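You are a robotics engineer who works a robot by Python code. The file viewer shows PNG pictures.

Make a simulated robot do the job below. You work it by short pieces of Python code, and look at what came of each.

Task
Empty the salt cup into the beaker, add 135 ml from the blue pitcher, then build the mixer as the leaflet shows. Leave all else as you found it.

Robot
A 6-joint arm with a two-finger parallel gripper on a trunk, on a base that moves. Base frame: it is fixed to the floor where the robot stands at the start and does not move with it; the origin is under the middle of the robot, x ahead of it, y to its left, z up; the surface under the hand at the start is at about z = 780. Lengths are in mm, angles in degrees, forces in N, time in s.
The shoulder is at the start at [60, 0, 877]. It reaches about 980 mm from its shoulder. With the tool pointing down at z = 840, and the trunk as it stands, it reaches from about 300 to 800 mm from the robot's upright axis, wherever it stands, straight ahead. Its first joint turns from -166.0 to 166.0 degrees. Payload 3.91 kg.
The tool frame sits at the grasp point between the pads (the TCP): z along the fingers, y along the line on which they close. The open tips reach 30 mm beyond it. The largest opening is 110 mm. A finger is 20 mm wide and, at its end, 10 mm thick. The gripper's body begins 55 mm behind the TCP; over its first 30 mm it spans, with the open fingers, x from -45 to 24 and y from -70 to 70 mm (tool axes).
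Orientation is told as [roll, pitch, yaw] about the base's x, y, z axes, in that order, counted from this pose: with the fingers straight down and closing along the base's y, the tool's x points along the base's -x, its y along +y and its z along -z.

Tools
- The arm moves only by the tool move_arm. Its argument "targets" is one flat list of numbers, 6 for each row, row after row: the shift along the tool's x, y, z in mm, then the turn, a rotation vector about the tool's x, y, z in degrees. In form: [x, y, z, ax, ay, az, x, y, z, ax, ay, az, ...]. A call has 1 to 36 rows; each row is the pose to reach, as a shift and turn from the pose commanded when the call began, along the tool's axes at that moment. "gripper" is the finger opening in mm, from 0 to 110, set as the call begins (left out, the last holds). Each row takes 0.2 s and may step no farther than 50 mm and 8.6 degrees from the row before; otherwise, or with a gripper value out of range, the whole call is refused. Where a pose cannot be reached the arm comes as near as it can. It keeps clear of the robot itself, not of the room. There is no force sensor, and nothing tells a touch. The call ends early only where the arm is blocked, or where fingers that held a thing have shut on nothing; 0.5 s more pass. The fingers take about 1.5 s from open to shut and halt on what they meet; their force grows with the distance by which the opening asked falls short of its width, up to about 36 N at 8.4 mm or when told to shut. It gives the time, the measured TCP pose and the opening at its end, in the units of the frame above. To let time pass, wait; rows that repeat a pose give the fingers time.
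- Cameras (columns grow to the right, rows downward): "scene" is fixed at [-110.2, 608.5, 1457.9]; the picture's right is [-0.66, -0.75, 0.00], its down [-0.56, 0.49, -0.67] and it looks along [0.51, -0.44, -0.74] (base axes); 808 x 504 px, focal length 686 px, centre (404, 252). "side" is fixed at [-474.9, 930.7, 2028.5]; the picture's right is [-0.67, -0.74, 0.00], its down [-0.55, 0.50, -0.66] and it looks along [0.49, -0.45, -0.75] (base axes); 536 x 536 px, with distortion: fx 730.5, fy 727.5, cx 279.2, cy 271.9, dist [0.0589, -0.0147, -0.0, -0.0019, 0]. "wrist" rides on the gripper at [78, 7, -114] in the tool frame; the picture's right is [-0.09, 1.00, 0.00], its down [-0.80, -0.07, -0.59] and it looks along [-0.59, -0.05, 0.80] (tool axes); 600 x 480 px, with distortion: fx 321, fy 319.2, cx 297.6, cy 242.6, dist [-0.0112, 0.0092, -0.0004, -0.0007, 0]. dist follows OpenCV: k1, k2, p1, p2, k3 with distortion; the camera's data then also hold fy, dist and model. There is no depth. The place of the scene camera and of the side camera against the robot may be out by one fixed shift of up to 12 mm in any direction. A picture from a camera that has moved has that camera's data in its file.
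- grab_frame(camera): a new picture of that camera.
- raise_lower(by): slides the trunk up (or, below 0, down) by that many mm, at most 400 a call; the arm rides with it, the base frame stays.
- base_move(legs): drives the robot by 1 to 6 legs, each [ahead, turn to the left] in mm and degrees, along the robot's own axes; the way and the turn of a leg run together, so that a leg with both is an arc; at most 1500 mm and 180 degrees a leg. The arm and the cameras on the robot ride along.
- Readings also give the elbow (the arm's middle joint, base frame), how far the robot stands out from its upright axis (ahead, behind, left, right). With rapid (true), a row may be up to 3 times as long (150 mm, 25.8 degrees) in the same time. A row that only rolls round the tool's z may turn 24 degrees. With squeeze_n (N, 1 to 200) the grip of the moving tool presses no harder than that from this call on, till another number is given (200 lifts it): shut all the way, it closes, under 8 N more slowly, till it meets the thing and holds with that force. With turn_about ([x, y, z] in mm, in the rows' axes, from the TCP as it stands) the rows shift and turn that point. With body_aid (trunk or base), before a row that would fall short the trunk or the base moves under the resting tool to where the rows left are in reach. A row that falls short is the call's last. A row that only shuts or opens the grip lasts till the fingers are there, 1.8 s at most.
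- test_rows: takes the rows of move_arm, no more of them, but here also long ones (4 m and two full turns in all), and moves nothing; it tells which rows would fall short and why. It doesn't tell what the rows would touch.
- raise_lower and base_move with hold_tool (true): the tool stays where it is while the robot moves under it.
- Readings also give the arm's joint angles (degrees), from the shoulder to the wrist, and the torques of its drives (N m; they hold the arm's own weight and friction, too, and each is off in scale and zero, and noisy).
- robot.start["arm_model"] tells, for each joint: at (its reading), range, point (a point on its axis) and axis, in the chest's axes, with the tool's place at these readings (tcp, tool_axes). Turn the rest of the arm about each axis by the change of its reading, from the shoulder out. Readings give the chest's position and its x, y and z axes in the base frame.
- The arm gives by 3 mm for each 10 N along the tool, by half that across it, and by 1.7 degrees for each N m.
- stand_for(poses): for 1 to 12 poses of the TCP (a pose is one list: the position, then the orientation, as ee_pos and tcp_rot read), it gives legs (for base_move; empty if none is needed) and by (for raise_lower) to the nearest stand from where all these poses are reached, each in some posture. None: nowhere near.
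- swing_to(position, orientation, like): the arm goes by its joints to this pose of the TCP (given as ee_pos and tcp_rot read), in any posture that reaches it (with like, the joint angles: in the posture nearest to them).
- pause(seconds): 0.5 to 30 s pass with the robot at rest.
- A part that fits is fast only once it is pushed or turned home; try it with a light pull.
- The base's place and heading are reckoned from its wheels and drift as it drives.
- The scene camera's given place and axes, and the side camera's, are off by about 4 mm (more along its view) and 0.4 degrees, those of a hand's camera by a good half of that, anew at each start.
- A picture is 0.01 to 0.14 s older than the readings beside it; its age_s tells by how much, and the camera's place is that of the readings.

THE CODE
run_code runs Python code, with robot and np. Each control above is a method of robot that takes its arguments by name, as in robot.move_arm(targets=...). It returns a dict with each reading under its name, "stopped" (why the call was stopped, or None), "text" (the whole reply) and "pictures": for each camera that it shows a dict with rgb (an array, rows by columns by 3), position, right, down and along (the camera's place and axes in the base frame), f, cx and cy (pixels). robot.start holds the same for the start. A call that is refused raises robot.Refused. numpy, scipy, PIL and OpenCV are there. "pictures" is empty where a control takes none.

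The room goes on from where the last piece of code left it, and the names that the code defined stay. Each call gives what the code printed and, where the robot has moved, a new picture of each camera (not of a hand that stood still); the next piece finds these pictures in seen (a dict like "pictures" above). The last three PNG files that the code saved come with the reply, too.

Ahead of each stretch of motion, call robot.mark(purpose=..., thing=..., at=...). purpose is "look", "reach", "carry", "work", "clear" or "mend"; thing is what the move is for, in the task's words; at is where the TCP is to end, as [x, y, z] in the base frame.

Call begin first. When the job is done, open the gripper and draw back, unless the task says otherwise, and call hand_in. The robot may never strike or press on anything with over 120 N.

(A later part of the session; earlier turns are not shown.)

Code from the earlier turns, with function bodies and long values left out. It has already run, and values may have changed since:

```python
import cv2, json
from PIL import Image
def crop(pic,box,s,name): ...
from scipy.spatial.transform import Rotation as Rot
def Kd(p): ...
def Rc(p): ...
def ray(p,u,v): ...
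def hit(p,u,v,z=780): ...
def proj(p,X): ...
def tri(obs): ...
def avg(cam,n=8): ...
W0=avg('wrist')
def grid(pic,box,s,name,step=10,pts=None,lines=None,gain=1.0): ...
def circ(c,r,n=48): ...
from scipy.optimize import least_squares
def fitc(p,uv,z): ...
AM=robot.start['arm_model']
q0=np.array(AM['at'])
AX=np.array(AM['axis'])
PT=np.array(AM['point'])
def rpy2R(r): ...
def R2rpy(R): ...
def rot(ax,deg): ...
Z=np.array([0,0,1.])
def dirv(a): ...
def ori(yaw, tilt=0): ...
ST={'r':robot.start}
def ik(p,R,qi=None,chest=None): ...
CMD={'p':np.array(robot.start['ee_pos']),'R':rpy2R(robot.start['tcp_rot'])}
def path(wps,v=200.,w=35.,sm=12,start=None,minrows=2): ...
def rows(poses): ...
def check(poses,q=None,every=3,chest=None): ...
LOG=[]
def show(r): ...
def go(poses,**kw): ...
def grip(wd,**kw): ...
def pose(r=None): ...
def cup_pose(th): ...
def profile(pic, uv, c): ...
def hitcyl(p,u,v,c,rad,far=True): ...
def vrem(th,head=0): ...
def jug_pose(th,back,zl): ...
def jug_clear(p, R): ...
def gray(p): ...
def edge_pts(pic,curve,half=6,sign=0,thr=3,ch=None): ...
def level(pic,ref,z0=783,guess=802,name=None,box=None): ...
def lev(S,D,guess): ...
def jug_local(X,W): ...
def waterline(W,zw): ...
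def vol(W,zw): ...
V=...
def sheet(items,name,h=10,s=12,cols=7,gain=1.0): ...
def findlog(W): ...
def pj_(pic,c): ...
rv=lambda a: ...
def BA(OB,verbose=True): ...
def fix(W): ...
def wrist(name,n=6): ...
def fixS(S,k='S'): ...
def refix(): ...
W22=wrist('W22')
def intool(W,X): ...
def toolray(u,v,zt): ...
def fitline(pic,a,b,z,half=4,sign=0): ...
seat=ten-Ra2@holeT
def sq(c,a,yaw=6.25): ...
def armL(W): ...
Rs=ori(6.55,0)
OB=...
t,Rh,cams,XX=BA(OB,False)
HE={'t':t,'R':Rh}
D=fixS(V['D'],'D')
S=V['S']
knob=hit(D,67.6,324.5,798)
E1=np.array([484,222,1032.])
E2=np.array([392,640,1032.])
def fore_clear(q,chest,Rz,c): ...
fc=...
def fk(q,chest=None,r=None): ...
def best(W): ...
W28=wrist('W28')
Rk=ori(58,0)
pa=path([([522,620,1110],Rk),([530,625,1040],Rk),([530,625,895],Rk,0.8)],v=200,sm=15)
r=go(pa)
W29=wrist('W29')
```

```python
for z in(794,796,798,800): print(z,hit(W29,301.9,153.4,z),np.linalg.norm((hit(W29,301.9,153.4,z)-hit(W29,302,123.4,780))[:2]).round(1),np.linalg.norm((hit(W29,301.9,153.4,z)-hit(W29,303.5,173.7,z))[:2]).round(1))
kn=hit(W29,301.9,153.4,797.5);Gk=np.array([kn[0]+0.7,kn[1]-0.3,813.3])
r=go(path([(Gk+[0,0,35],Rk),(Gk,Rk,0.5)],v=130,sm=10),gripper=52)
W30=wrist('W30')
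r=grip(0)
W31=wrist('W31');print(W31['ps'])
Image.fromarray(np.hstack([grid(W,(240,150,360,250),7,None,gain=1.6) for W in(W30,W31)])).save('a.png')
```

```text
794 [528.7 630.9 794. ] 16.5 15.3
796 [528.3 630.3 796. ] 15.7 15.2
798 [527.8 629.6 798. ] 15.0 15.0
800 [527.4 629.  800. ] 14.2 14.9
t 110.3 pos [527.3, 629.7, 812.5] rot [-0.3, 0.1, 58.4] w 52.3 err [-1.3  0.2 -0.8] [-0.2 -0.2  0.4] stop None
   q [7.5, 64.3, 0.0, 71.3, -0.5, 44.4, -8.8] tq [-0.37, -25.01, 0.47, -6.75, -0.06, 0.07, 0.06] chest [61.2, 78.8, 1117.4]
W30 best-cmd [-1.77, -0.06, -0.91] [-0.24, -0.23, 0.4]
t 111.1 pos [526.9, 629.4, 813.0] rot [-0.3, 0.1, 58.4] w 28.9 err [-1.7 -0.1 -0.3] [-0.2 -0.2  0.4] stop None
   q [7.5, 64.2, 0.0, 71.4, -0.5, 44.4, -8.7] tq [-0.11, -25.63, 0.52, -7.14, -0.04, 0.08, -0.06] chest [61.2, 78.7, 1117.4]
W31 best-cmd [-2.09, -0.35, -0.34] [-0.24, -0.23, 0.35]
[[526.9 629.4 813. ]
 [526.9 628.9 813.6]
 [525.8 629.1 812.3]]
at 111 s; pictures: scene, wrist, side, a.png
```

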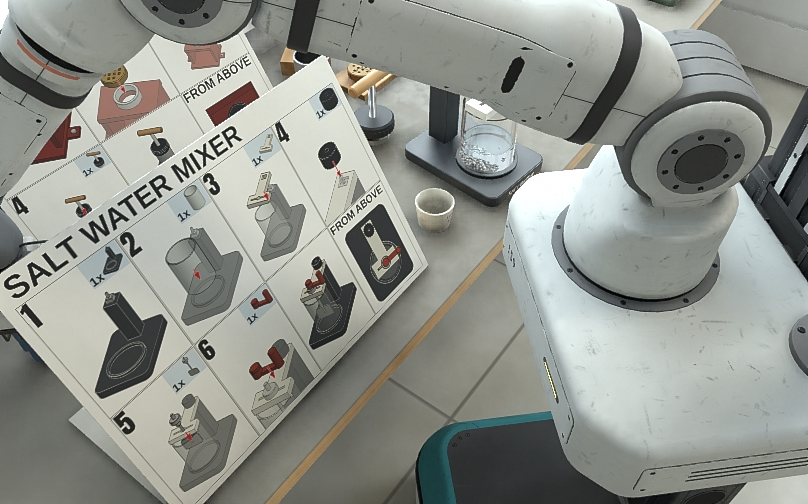

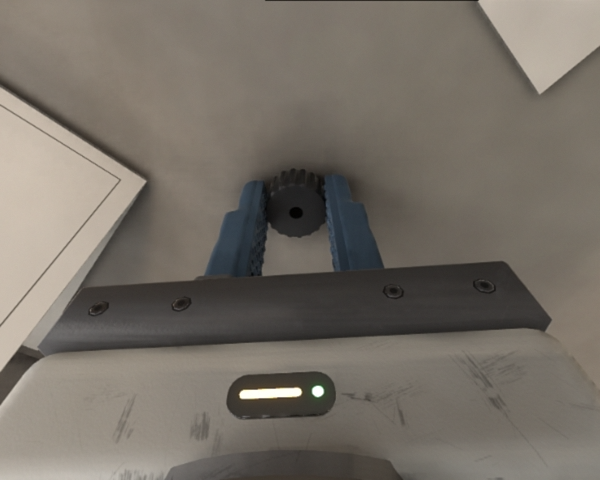

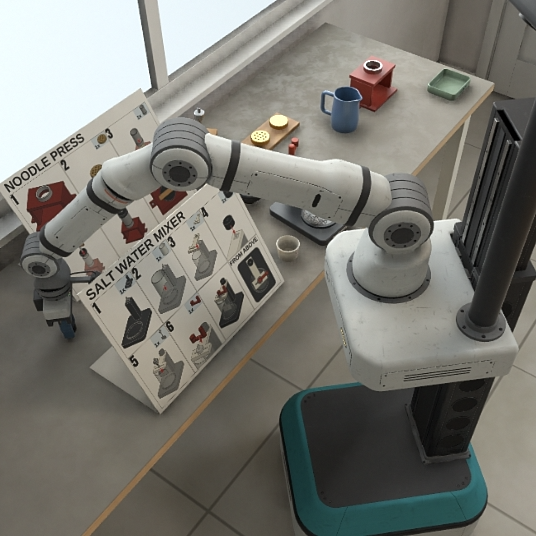

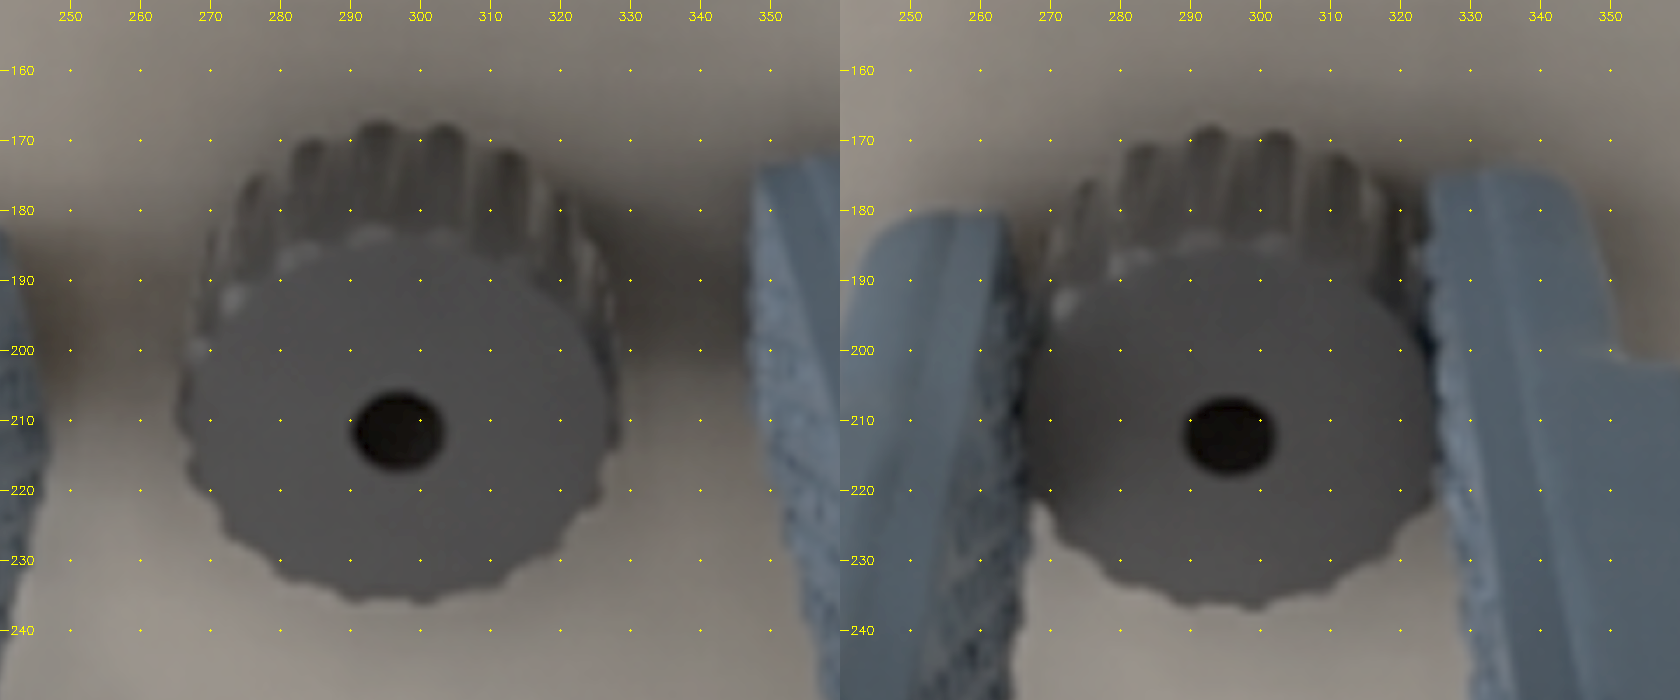

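```python
print(tri([(W29,301.9,153.4),(W30,296.9,211.6)]))
def toolray(u,v,zt):
    K,d=Kd(W0);x=cv2.undistortPoints(np.array([[[u,v]]],float),K,d)[0,0];d=HE['R'].T@np.array([x[0],x[1],1]);o=HE['t'];return o+d*(zt-o[2])/d[2]
with np.printoptions(precision=2):
    for zt in(14,15,16,17): print(zt,toolray(295.7,212.3,zt),toolray(299,237,zt),toolray(293,182.7,zt),toolray(265,210,zt),toolray(328.7,212,zt))
    for zt in(32,33,34): print(toolray(293,167.8,zt))
Rn=ori(45,0)
robot.mark(purpose='carry',thing='mixer knob',at=[494,12,947])
pa=path([(Gk+[0,0,40],Rk,0.7),([535,620,1075],Rk),([540,520,1112],ori(56,0)),([515,150,1108],ori(48,0)),([494,14,1012],Rn,0.7)],v=220,sm=15)
check(pa,every=6)
r=go(pa)
W32=wrist('W32');S32=fixS(avg('scene',12));print(W32['ps'])
```

```text
(array([528. , 630.9, 795.2]), [array([0.8, 0.1]), array([-1.2, -0.1])])
14 [-0.41  0.05 14.  ] [-15.01   0.42  14.  ] [15.09  0.21 14.  ] [  2.06 -14.3   14.  ] [-1.55 15.67 14.  ]
15 [-1.02 -0.01 15.  ] [-15.72   0.36  15.  ] [14.61  0.15 15.  ] [  1.48 -14.47  15.  ] [-2.16 15.73 15.  ]
16 [-1.62 -0.07 16.  ] [-16.44   0.31  16.  ] [14.12  0.09 16.  ] [  0.9  -14.64  16.  ] [-2.77 15.79 16.  ]
17 [-2.22 -0.13 17.  ] [-17.15   0.25  17.  ] [13.64  0.03 17.  ] [  0.31 -14.81  17.  ] [-3.39 15.85 17.  ]
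[14.41 -0.09 32.  ]
[13.98 -0.14 33.  ]
[13.54 -0.2  34.  ]
0 [528.6 629.5 816. ] [ 7.7 64.1  0.  71.3  0.  44.6 -9. ] wrist [ 528.5  629.5 1021. ] 
6 [ 533.8  620.9 1033.5] [ 8.5 45.6  0.  71.   0.  63.4 -9.8] wrist [ 533.8  621.  1238.5] 
12 [ 532.5  408.3 1110.8] [ 24.2  21.8   0.   99.3   0.   58.8 -21.1] wrist [ 532.4  408.4 1315.8] 
18 [ 514.7  154.1 1103. ] [ 53.3   9.9   0.  118.    0.   52.2 -44.7] wrist [ 514.6  154.2 1308. ] 
24 [ 494.3   16.2 1013.5] [ 72.5  17.8   0.  124.2   0.   38.  -60.8] wrist [ 494.3   16.2 1218.5] 
25 [ 494.   14. 1012.] [ 72.8  18.    0.  124.2   0.   37.8 -61. ] wrist [ 493.9   14.1 1217. ] 
t 116.8 pos [494.2, 15.2, 1015.3] rot [-0.3, 0.3, 45.3] w 28.9 err [0.2 1.2 3.3] [-0.4 -0.   0.3] stop None
   q [72.4, 17.6, 0.0, 123.9, -0.7, 38.4, -60.4] tq [-0.23, -13.46, 0.3, -6.24, -0.15, -0.13, -0.01] chest [61.1, 78.5, 1117.4]
W32 best-cmd [0.77, 0.46, 3.02] [-0.44, 0.01, 0.29]
[[ 494.2   15.2 1015.3]
 [ 494.8   13.7 1015.3]
 [ 495.3   14.4 1014.4]]
at 117 s; pictures: scene, wrist, side
```

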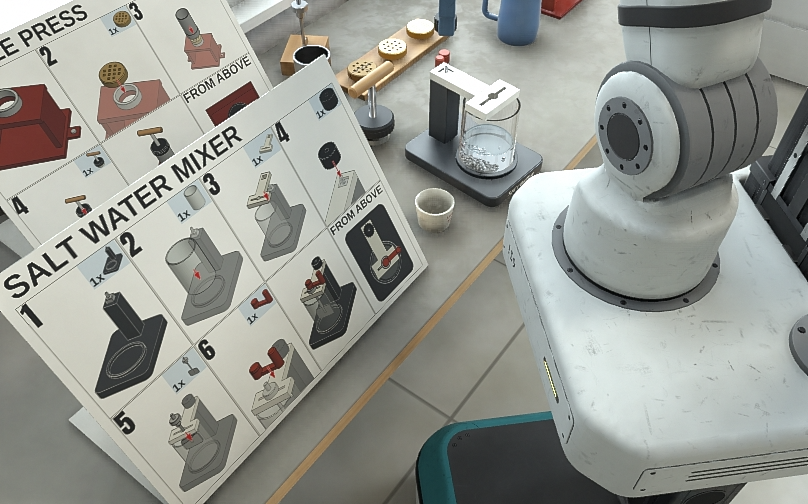

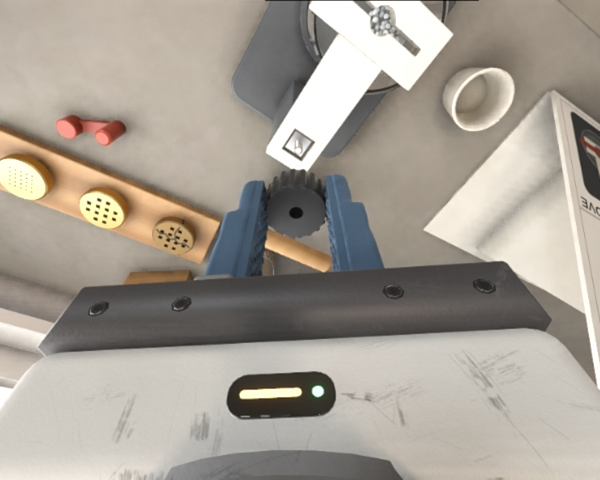

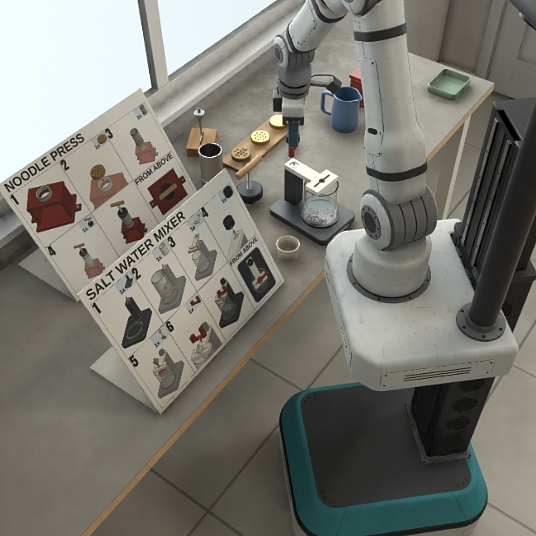

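```python
grid(W32,(250,110,350,180),12,'a.png',lines=[circ([493.6,12,925],3),sq([493.6,12,914.7],16.7)])
it=[(n,'W32',*proj(W32,XX[n]).round(1)) for n in('hub','hdl','LB','brd2')]+[('c1','W32',265,151),('c2','W32',306,173),('c3','W32',409,91),('c4','W32',454,35),('c6','W32',308,7),('j1','W32',337,33),('j2','W32',382,69)]
sheet(it,'b.png',h=12,s=10)
```

```text
at 117 s; pictures: a.png, b.png
```

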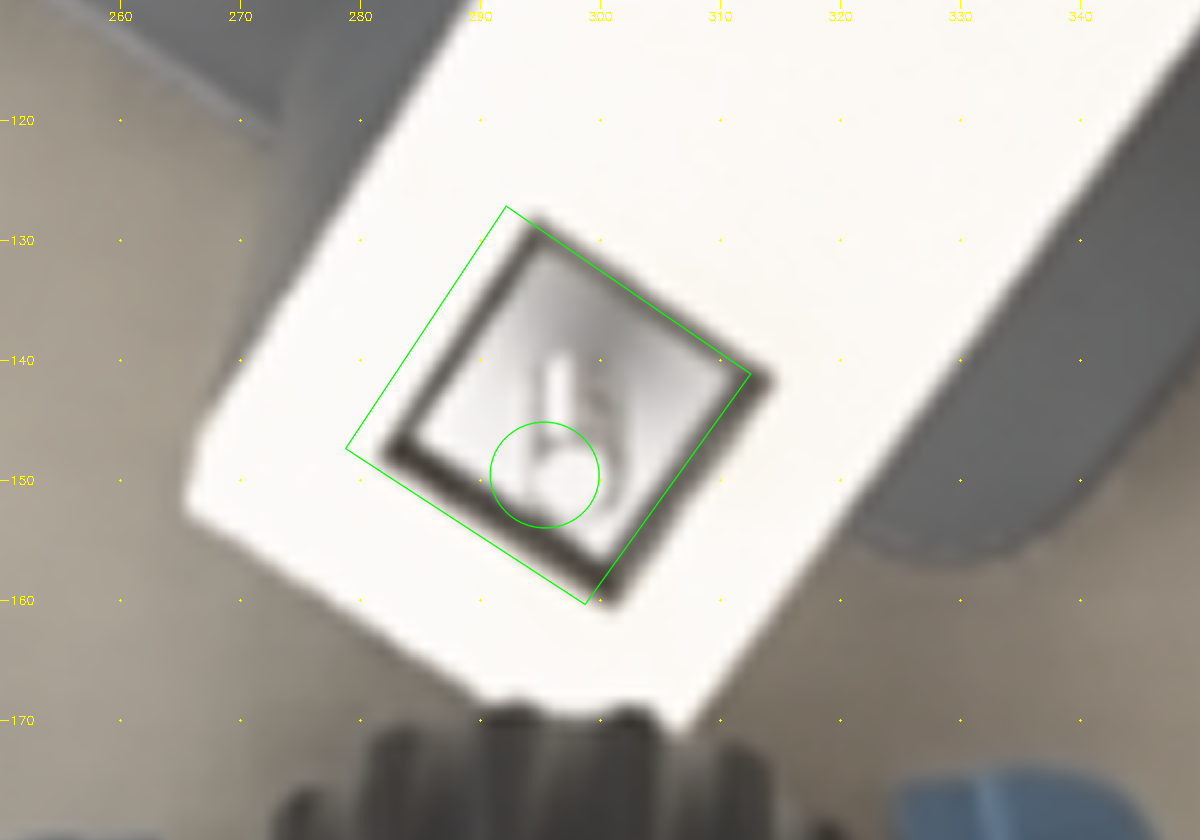

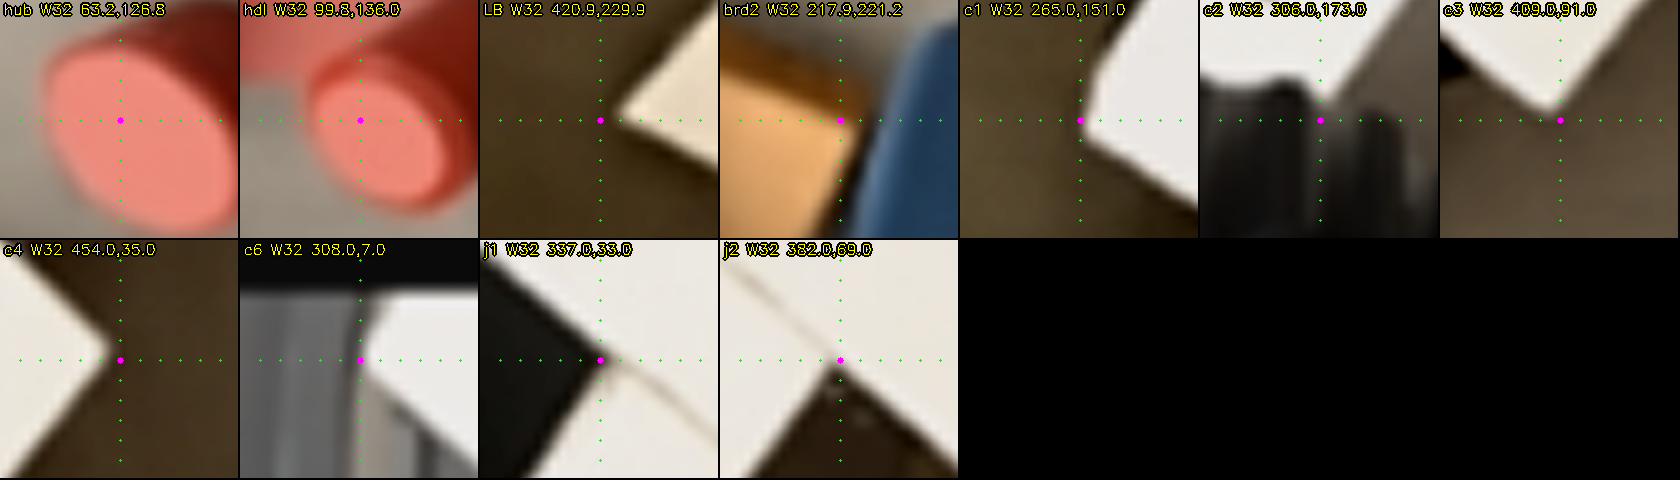

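```python
hcs=np.array([hit(W32,u,v,914.7) for u,v in[(294.7,127.6),(314.9,141.6),(301.2,161),(281.3,147.8)]]);stud=hit(W32,297.8,150,925);print(hcs.mean(0),stud)
stud[:2]=(stud[:2]+hcs.mean(0)[:2])/2
AF={n:hit(W32,u,v,914.7) for n,u,v in[('c3',408.3,90.9),('c4',453.5,34),('c6',308,8),('j1',338.2,33),('j2',381.5,68.7),('c1',265.1,152.7)]}
knT=np.array([-1.9,-0.1,33.]);p,R=W32['best'];dlt=stud+[0,0,3.5]-(p+R@knT);print(dlt)
r=go(path([(CMD['p']+dlt*[1,1,0.6],Rn),(CMD['p']+dlt,Rn,0.6)],v=80,sm=8))
W33=wrist('W33');S33=fixS(avg('scene',12));print(W33['ps']);p,R=W33['best'];print(p+R@knT,stud)
it=[(n,'W33',*proj(W33,X).round(1)) for n,X in AF.items()];sheet(it,'b.png')
kb=p+R@knT+[493.6,12,0]-[stud[0],stud[1],0]
grid(S33,(415,30,485,100),12,'a.png',lines=[circ(kb,15.3),circ([493.6,12,925],3)])
```

```text
[492.8  13.5 914.7] [492.8  13.4 925. ]
[ -3.4  -2.  -53.5]
t 118.3 pos [489.8, 13.2, 960.5] rot [-0.3, 0.3, 45.3] w 28.9 err [-0.8  1.2  2. ] [-0.4 -0.   0.3] stop None
   q [72.8, 23.8, 0.0, 126.1, -0.9, 30.0, -60.6] tq [-0.25, -14.64, 0.56, -5.67, -0.03, -0.12, -0.04] chest [61.1, 78.6, 1117.4]
W33 best-cmd [0.06, 0.62, 2.26] [-0.45, 0.01, 0.31]
[[489.8  13.2 960.5]
 [491.4  11.7 961.1]
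 [490.7  12.9 960.6]]
[492.1  13.6 927.7] [492.8  13.5 925. ]
at 118 s; pictures: scene, wrist, side, b.png, a.png
```

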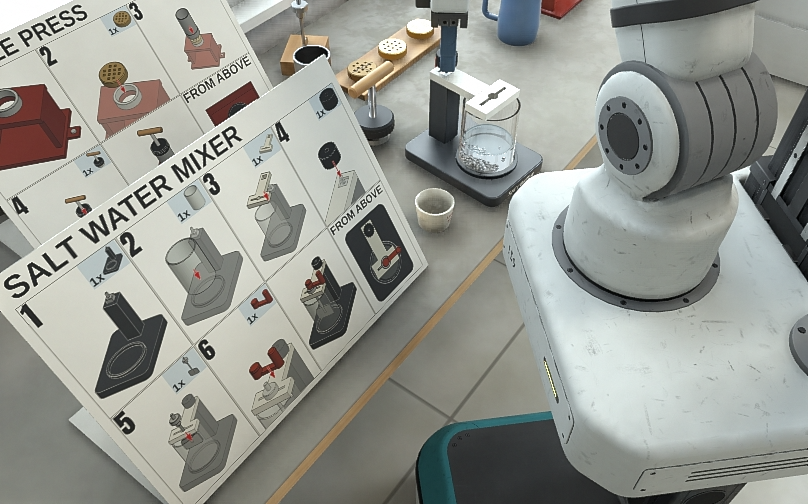

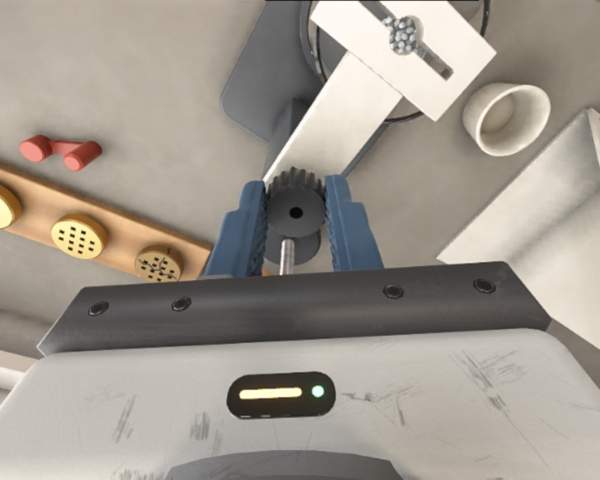

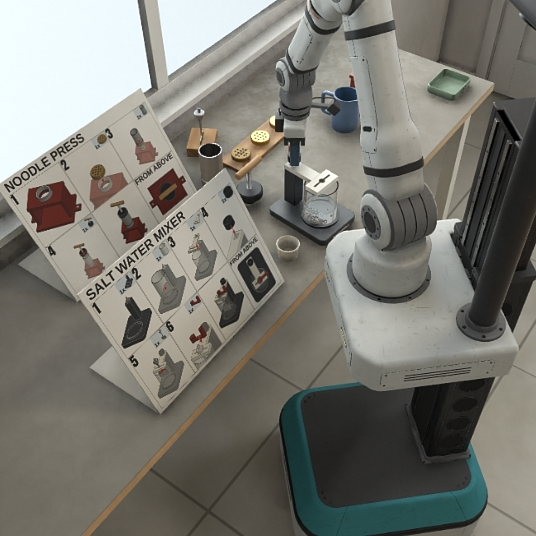

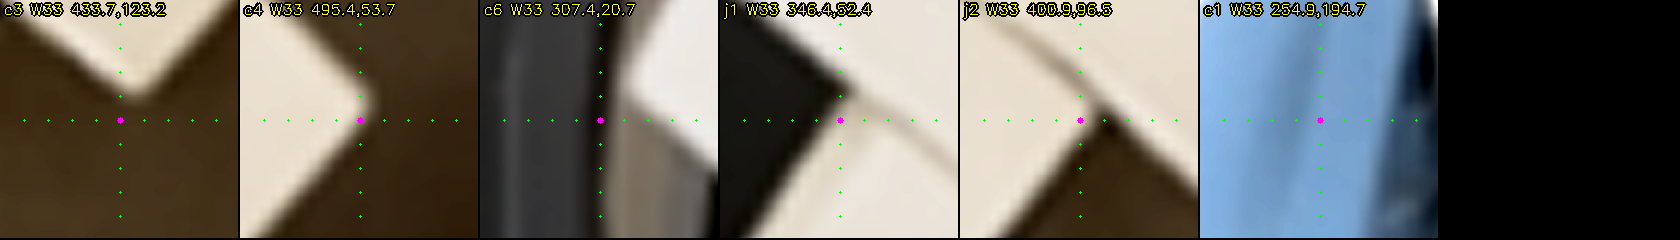

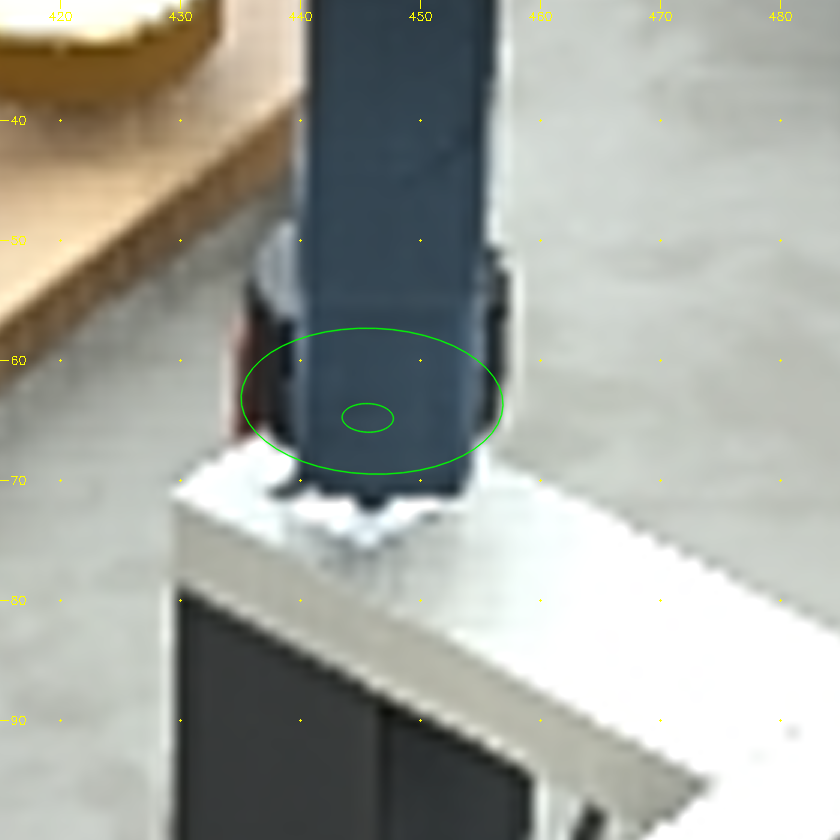

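```python
pk=CMD['p'].copy()
robot.mark(purpose='work',thing='mixer knob',at=list(pk+[0,0,-13]))
r=go(path([(pk+[0,0,-15],Rn)],v=16,sm=6))
W34=wrist('W34');S34=fixS(avg('scene',12));p,R=W34['best'];print(p+R@knT)
Image.fromarray(np.hstack([grid(W34,(245,150,345,250),7,None,gain=1.4),grid(S34,(415,30,485,100),10,None)])).save('a.png')
```

```text
t 119.7 pos [491.2, 12.4, 952.7] rot [-0.3, 0.2, 45.3] w 28.9 err [0.6 0.4 9.2] [-0.4 -0.1  0.3] stop None
   q [72.8, 25.0, 0.0, 126.1, -0.7, 28.8, -60.8] tq [1.94, -6.78, 0.43, -2.73, -0.43, -0.76, -0.04] chest [58.8, 78.8, 1115.7]
W34 best-cmd [0.84, 0.32, 8.28] [-0.37, -0.07, 0.33]
[492.9  13.4 918.8]
at 120 s; pictures: scene, wrist, side, a.png
```

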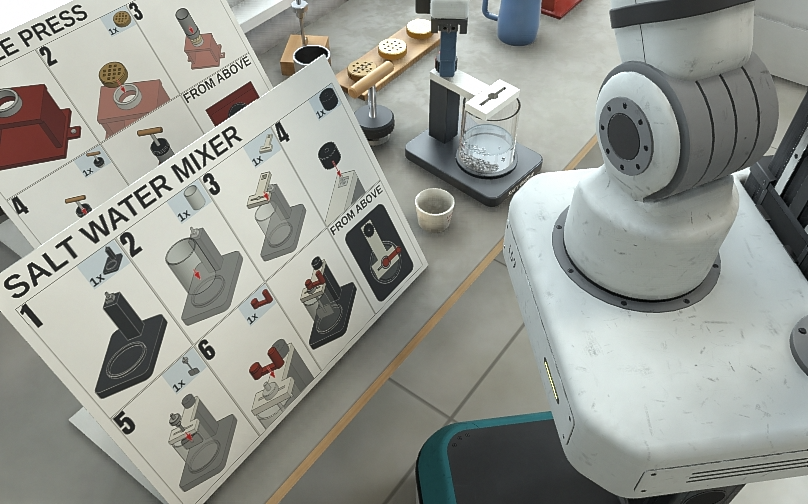

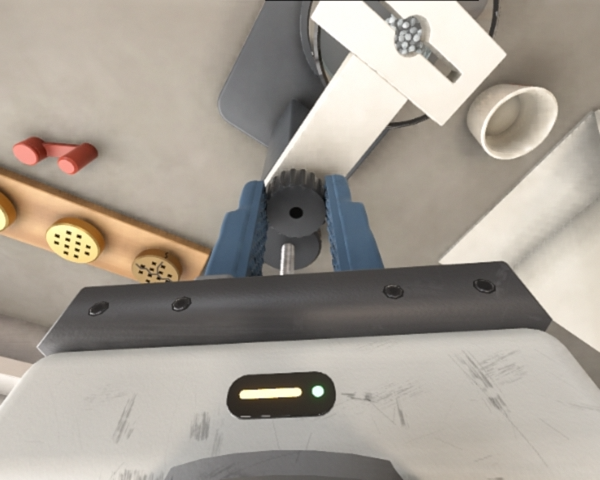

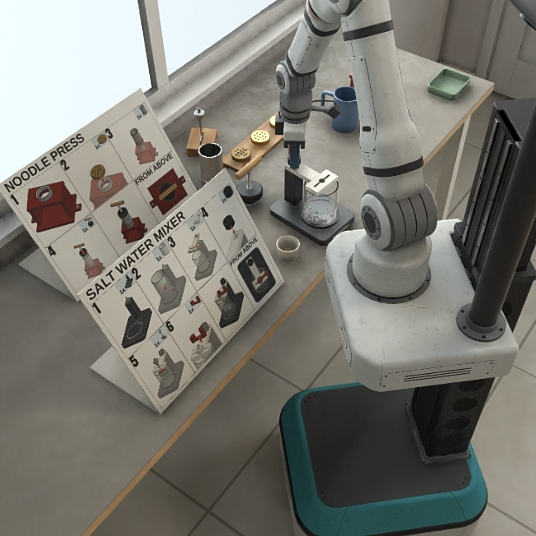

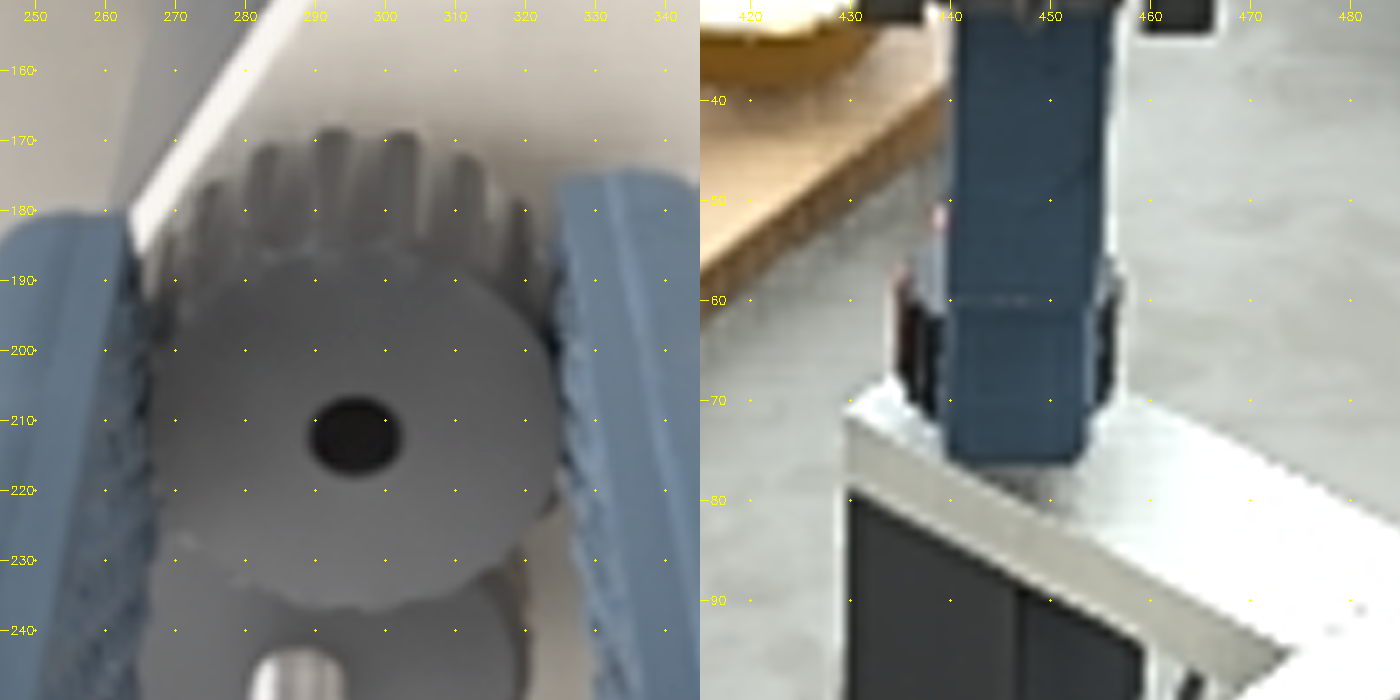

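```python
axk=CMD['p']+Rn@[-1.9,-0.1,0]+[0.3,0,0]
def knob_pose(yaw,z):
    R=ori(yaw,0);return np.r_[axk[:2],z]-R@[-1.9,-0.1,0],R
z0=CMD['p'][2];print(z0)
r=go(path([knob_pose(30,z0+2.5),knob_pose(0,z0+2.5),knob_pose(-25,z0+2.3)],w=41,sm=6))
W35=wrist('W35');S35=fixS(avg('scene',12));p,R=W35['best'];print(p+R@knT)
Image.fromarray(np.hstack([grid(W35,(245,150,345,250),7,None,gain=1.4),grid(S35,(415,30,485,100),10,None)])).save('a.png')
```

```text
943.4885373215075
t 122.2 pos [490.5, 14.7, 952.6] rot [-0.2, 0.1, -24.7] w 28.9 err [-0.1  0.5  6.8] [-0.1  0.2  0.3] stop None
   q [72.6, 25.0, 0.0, 126.1, -0.4, 29.1, 9.1] tq [0.73, -10.48, 0.28, -3.98, -0.46, -0.88, 0.04] chest [59.1, 78.5, 1115.4]
W35 best-cmd [0.25, -0.28, 5.96] [-0.14, 0.19, 0.35]
[492.5  12.9 918.7]
at 122 s; pictures: scene, wrist, side, a.png
```

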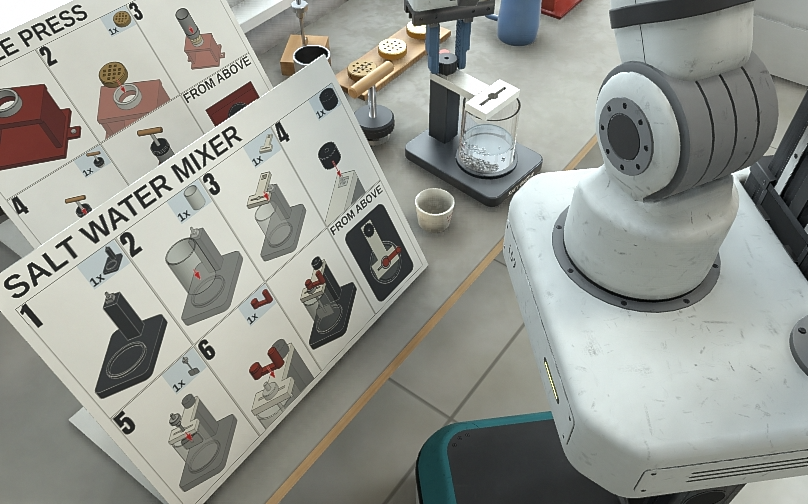

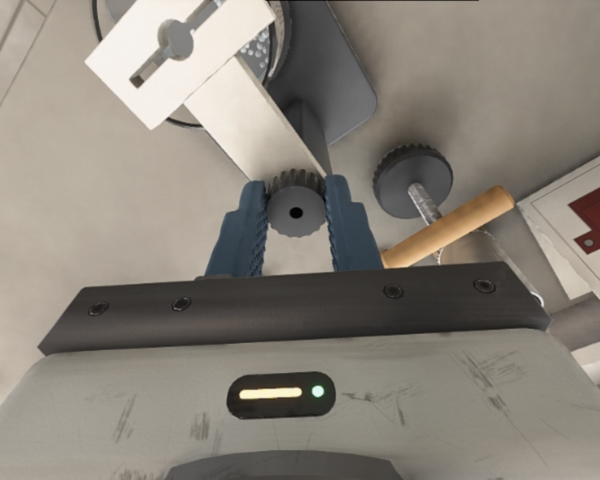

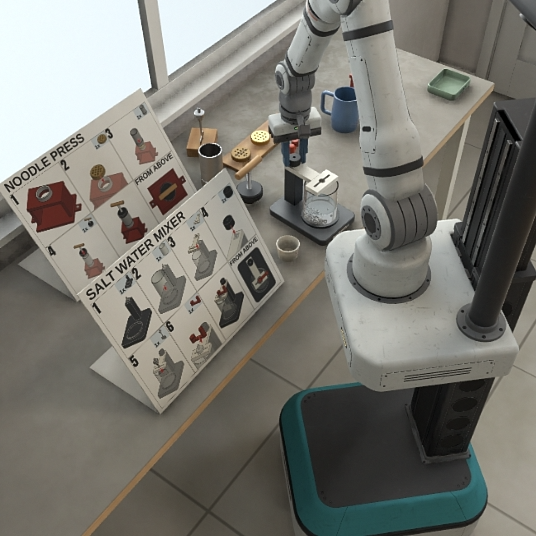

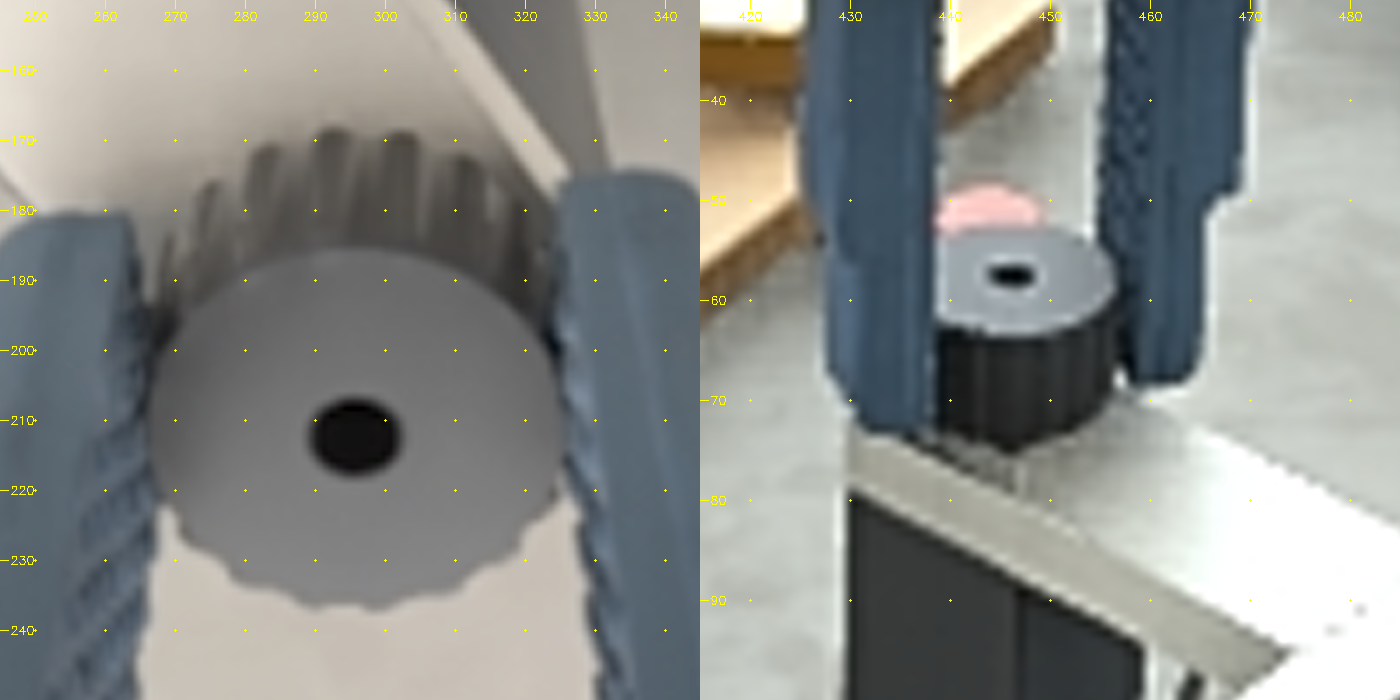

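```python
# arm model (top face) in a frame at the square hole, from the in-hand picture
def corners_model():
    pts={'A1':(273.7,272),'A2':(329.7,268),'j1':(249.8,123.3),'j2':(326.7,117.5),'A6':(198,127.2),'A3':(380,113),'A5':(173,25.5),'A4':(387.3,6),
         's1':(209.5,71.7),'s2':(357,59),'s3':(357,74),'s4':(212.7,85.6)}
    h=np.mean([toolray(u,v,20.6) for u,v in[(282.5,235),(314.3,233.2),(315.6,257.8),(285.6,259.5)]],0)
    return {k:(toolray(*uv,20.6)-h)*[-1,1,-1] for k,uv in pts.items()}
AMD=corners_model();print(AMD)
EDG=[('A1','j1',.45,.95),('A2','j2',.45,.95),('j1','A6',.1,.9),('j2','A3',.1,.9),('A6','A5',.1,.9),('A3','A4',.1,.9),('A5','A4',.05,.95),('s1','s2',.03,.3),('s1','s2',.7,.97),('s4','s3',.03,.3),('s4','s3',.7,.97)]
def armfit(W,x0=(492.8,13.5,914.7,6.6),name=None,mask=None):
    x=np.array(x0,float)
    for half in(4,2.5,2):
        T=lambda x,k:x[:3]+rot(Z,x[3])@AMD[k];E=[]
        for a,b,s0,s1 in EDG:
            A,B=T(x,a),T(x,b);e=edge_pts(W,proj(W,A+(B-A)*np.linspace(s0,s1,14)[:,None]),half=half,thr=8)
            if len(e) and mask is not None: e=e[[not mask(*q) for q in e]]
            if len(e): E.append((a,b,e))
        def f(x):
            o=[]
            for a,b,e in E:
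                A,B=T(x,a),T(x,b);n=np.cross(Z,B-A);n/=np.linalg.norm(n);o+=[(hit(W,u,v,x[2])-A)@n for u,v in e]
            return np.array(o)
        s=least_squares(f,x,loss='cauchy',f_scale=0.2);x=s.x
    p,R=W['best'];rel=R.T@(x[:3]-p)
    with np.printoptions(precision=2): print('arm',x,'hole in tool',rel,'med',np.median(np.abs(s.fun)).round(2),len(s.fun))
    return x,rel
for W in(W22,): armfit(W,(554.9,-185.4,791.1,-2.2))
for W in(W32,W33,W34,W35): armfit(W)
print(hit(S35,446.2,57.4,935),hit(S35,446.2,57.4,937),proj(S35,[493.6,12,935]))
```

```text
{'A1': array([ 17.1, -16.2,  -0. ]), 'A2': array([16.7, 15.9, -0. ]), 'j1': array([-66.9, -15.4,  -0. ]), 'j2': array([-66.5,  16.7,  -0. ]), 'A6': array([-67.1, -37.5,  -0. ]), 'A3': array([-66.5,  38.6,  -0. ]), 'A5': array([-102.9,  -36.7,   -0. ]), 'A4': array([-102.2,   38.7,   -0. ]), 's1': array([-87.3, -27.4,  -0. ]), 's2': array([-86.9,  28.7,  -0. ]), 's3': array([-81.8,  28.8,  -0. ]), 's4': array([-82.4, -27.4,  -0. ])}
arm [ 554.87 -185.42  791.05   -2.11] hole in tool [-26.15  -0.25  20.66] med 0.09 154
arm [493.13  11.66 918.89   7.15] hole in tool [ 2.61 -0.31 96.15] med 0.09 107
arm [491.77  13.61 914.71   7.3 ] hole in tool [-1.75  0.16 46.03] med 0.09 112
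arm [492.34  13.3  913.64   7.29] hole in tool [-1.48  0.26 38.12] med 0.1 108
arm [491.77  12.79 912.26   6.87] hole in tool [-1.33 -0.47 39.49] med 0.08 121
[495.4   9.7 935. ] [493.2  12.  937. ] [445.9  58.5]
at 122 s; pictures: none, as the robot has not moved
```

```python
r=go(path([knob_pose(-25,937.5)],v=14,sm=5))
W36=wrist('W36');S36=fixS(avg('scene',12));p,R=W36['best'];print(p+R@knT);armfit(W36)
Image.fromarray(np.hstack([grid(W36,(245,150,345,250),7,None,gain=1.4),grid(S36,(415,30,485,100),10,None)])).save('a.png')
```

```text
t 123.2 pos [491.7, 13.5, 949.5] rot [-0.1, -0.4, -24.9] w 28.8 err [ 1.1 -0.7 12. ] [-0.3 -0.3  0.1] stop None
   q [72.7, 25.3, 0.0, 126.2, -0.3, 28.4, 9.2] tq [0.63, -3.93, 0.5, -0.84, -0.27, -1.03, -0.07] chest [57.8, 79.2, 1115.9]
W36 best-cmd [0.32, -0.05, 12.52] [-0.23, -0.24, 0.1]
[492.8  13.1 917. ]
arm [491.71  12.97 912.35   6.77] hole in tool [-0.97 -0.64 37.67] med 0.1 121
at 123 s; pictures: scene, wrist, side, a.png
```

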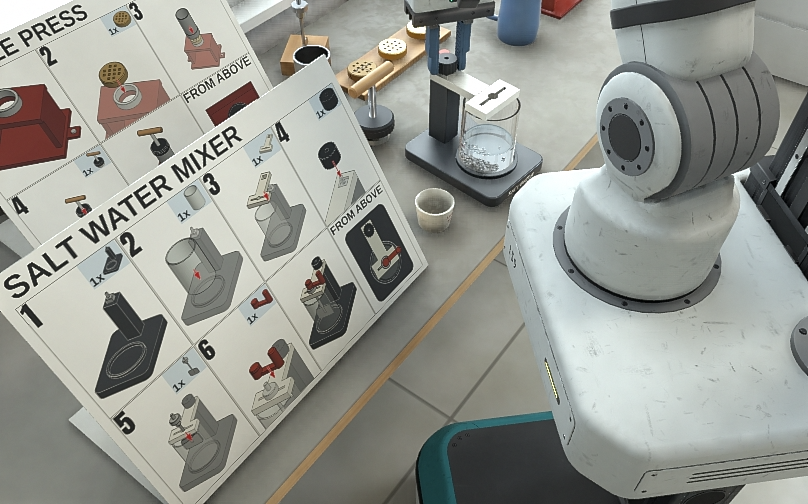

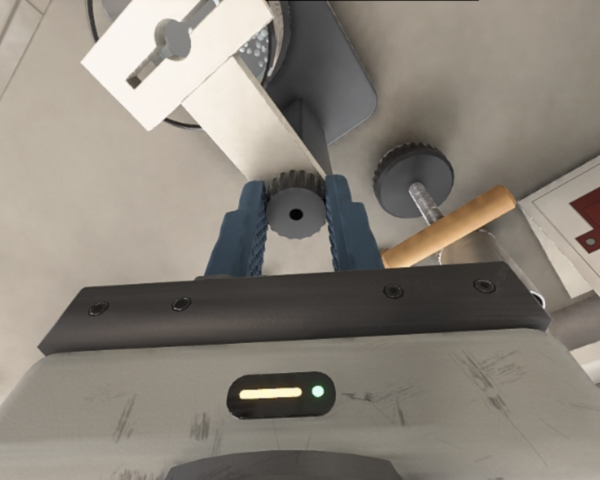

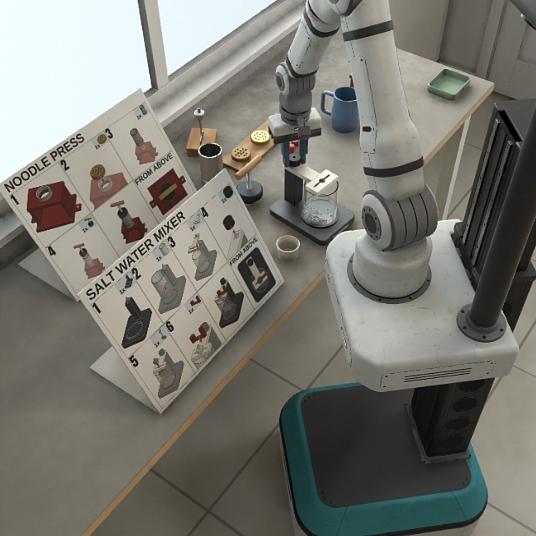

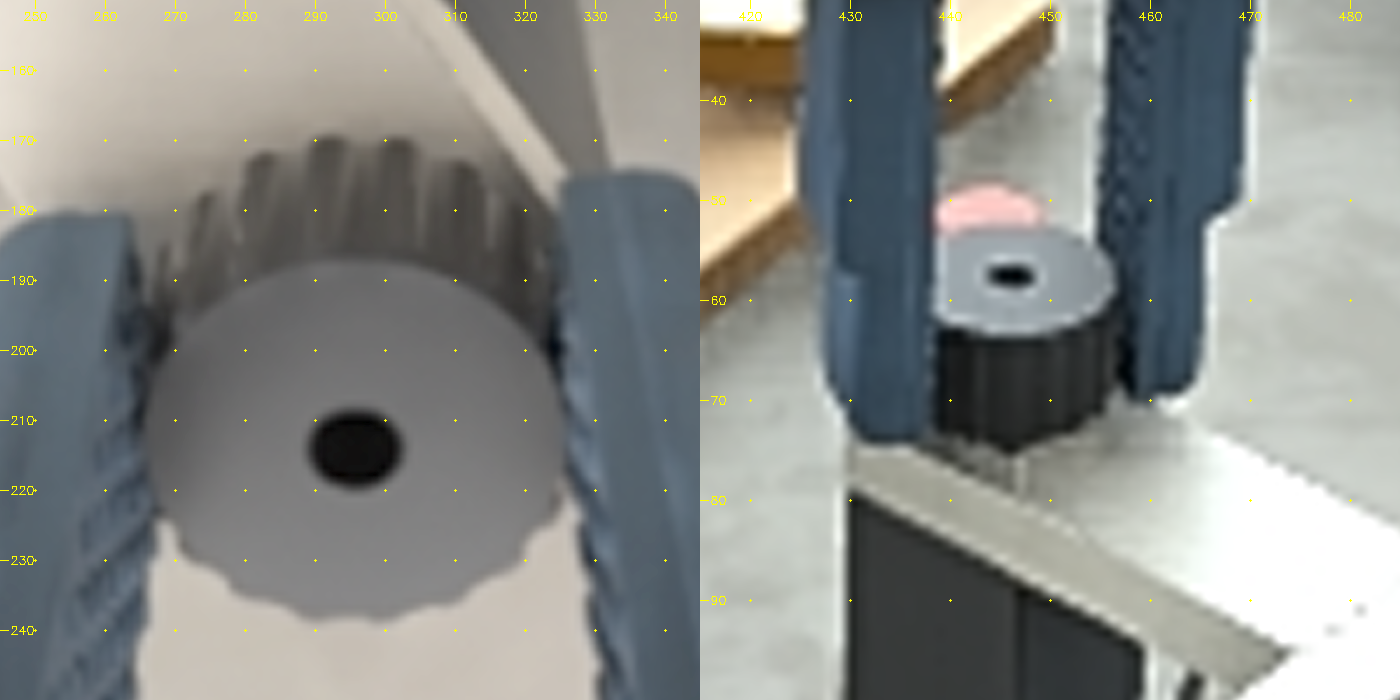

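```python
r=go(path([knob_pose(-25,950.6)],v=22,sm=5))
W37=wrist('W37');S37=fixS(avg('scene',12));p,R=W37['best'];print(p+R@knT);armfit(W37)
def holec(S,c=(446.2,57.4)):
    G=gray(S);x0,y0=int(round(c[0])),int(round(c[1]));w=G[y0-3:y0+4,x0-4:x0+5];w=np.clip(np.median(w)-w-12,0,None);yy,xx=np.mgrid[y0-3:y0+4,x0-4:x0+5]
    return round((w*xx).sum()/w.sum(),2),round((w*yy).sum()/w.sum(),2)
print([holec(S) for S in(S35,S36,S37)])
Image.fromarray(np.hstack([grid(W37,(245,150,345,250),7,None,gain=1.4),grid(S37,(415,30,485,100),10,None)])).save('a.png')
```

```text
t 124.2 pos [491.7, 13.5, 949.6] rot [-0.1, -0.1, -24.8] w 28.5 err [ 1.1 -0.7 -1. ] [-0.1 -0.   0.2] stop None
   q [72.7, 25.0, 0.0, 126.4, -0.3, 28.5, 9.0] tq [0.87, -16.79, 0.63, -7.7, -0.18, -0.28, -0.05] chest [59.7, 77.6, 1116.6]
W37 best-cmd [0.34, -0.39, -0.2] [-0.15, -0.05, 0.25]
[492.7  12.8 917.4]
arm [491.62  12.74 912.84   6.89] hole in tool [-0.95 -0.58 37.56] med 0.1 121
[(np.float64(446.15), np.float64(57.55)), (np.float64(446.1), np.float64(57.56)), (np.float64(446.12), np.float64(57.54))]
at 124 s; pictures: scene, wrist, side, a.png
```

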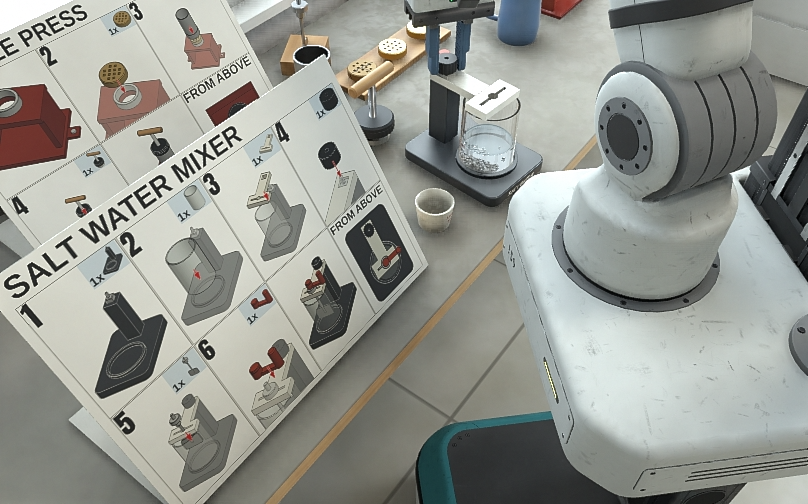

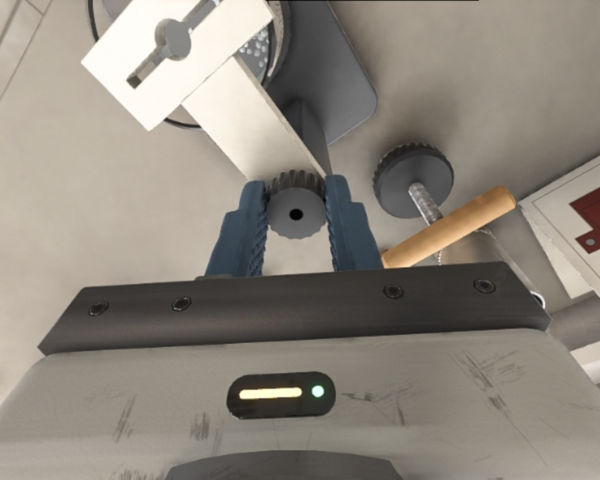

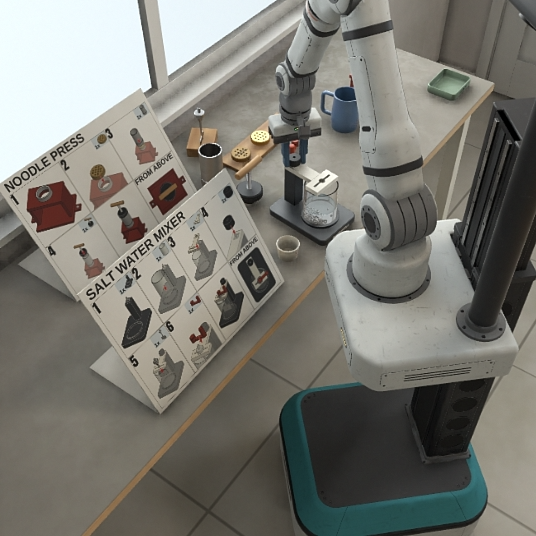

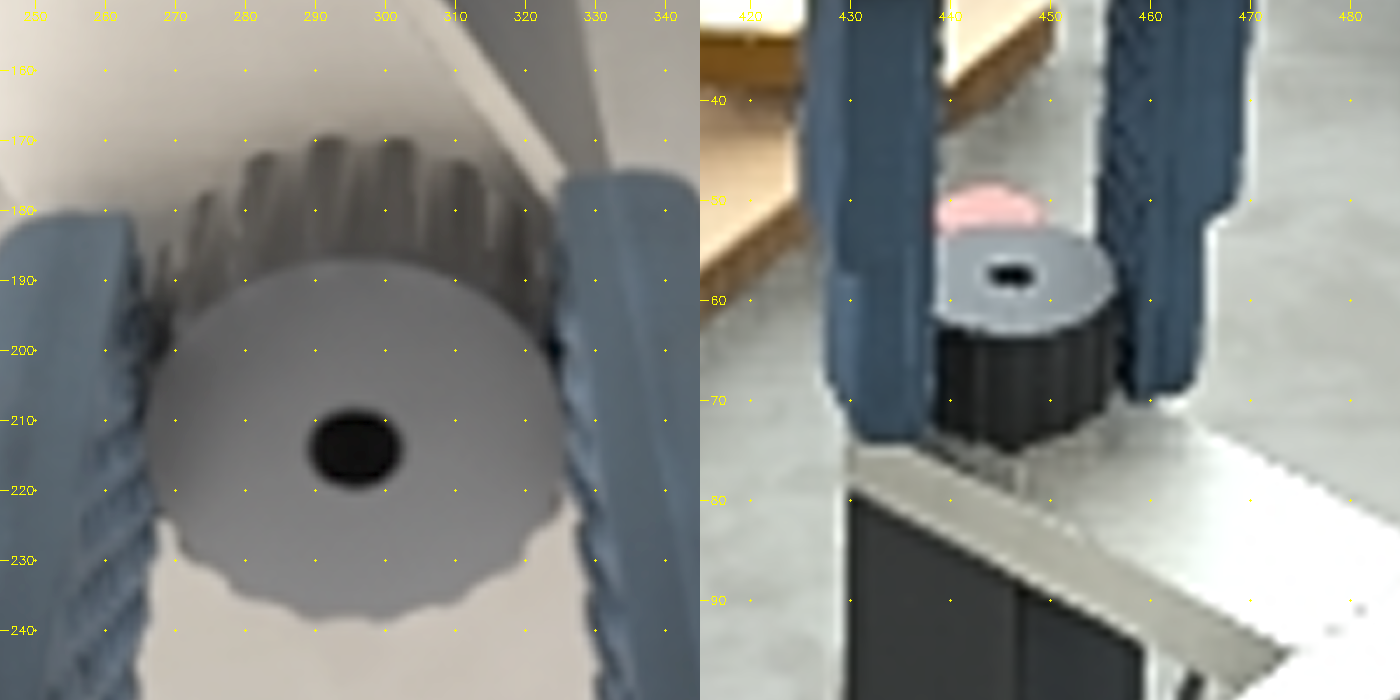

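```python
axk[:2]+=[0.3,-0.3]
def turn(y0,y1,za,zb,w=41):
    n=max(2,int(abs(y1-y0)/20));wp=[knob_pose(y0+(y1-y0)*i/n,za+(zb-za)*i/n) for i in range(1,n+1)]
    return go(path(wp,w=w,sm=6))
r=turn(-25,-82,946.3,945.8)
S38=fixS(avg('scene',8));print(holec(S38))
W38=wrist('W38')
Image.fromarray(np.hstack([grid(W38,(245,150,345,250),7,None,gain=1.4),grid(S38,(415,30,485,100),10,None)])).save('a.png')
```

```text
t 126.4 pos [492.3, 14.8, 950.2] rot [-0.1, -0.1, -82.0] w 28.5 err [-0.1 -0.1  4.4] [-0.1  0.1 -0. ] stop None
   q [72.5, 25.4, 0.0, 126.0, -0.5, 28.8, 66.6] tq [-0.41, -12.65, 0.21, -5.33, 0.12, -1.07, -0.02] chest [59.0, 78.8, 1117.0]
(np.float64(445.77), np.float64(57.62))
W38 best-cmd [-0.36, 0.11, 4.3] [-0.15, 0.15, 0.04]
at 126 s; pictures: scene, wrist, side, a.png
```

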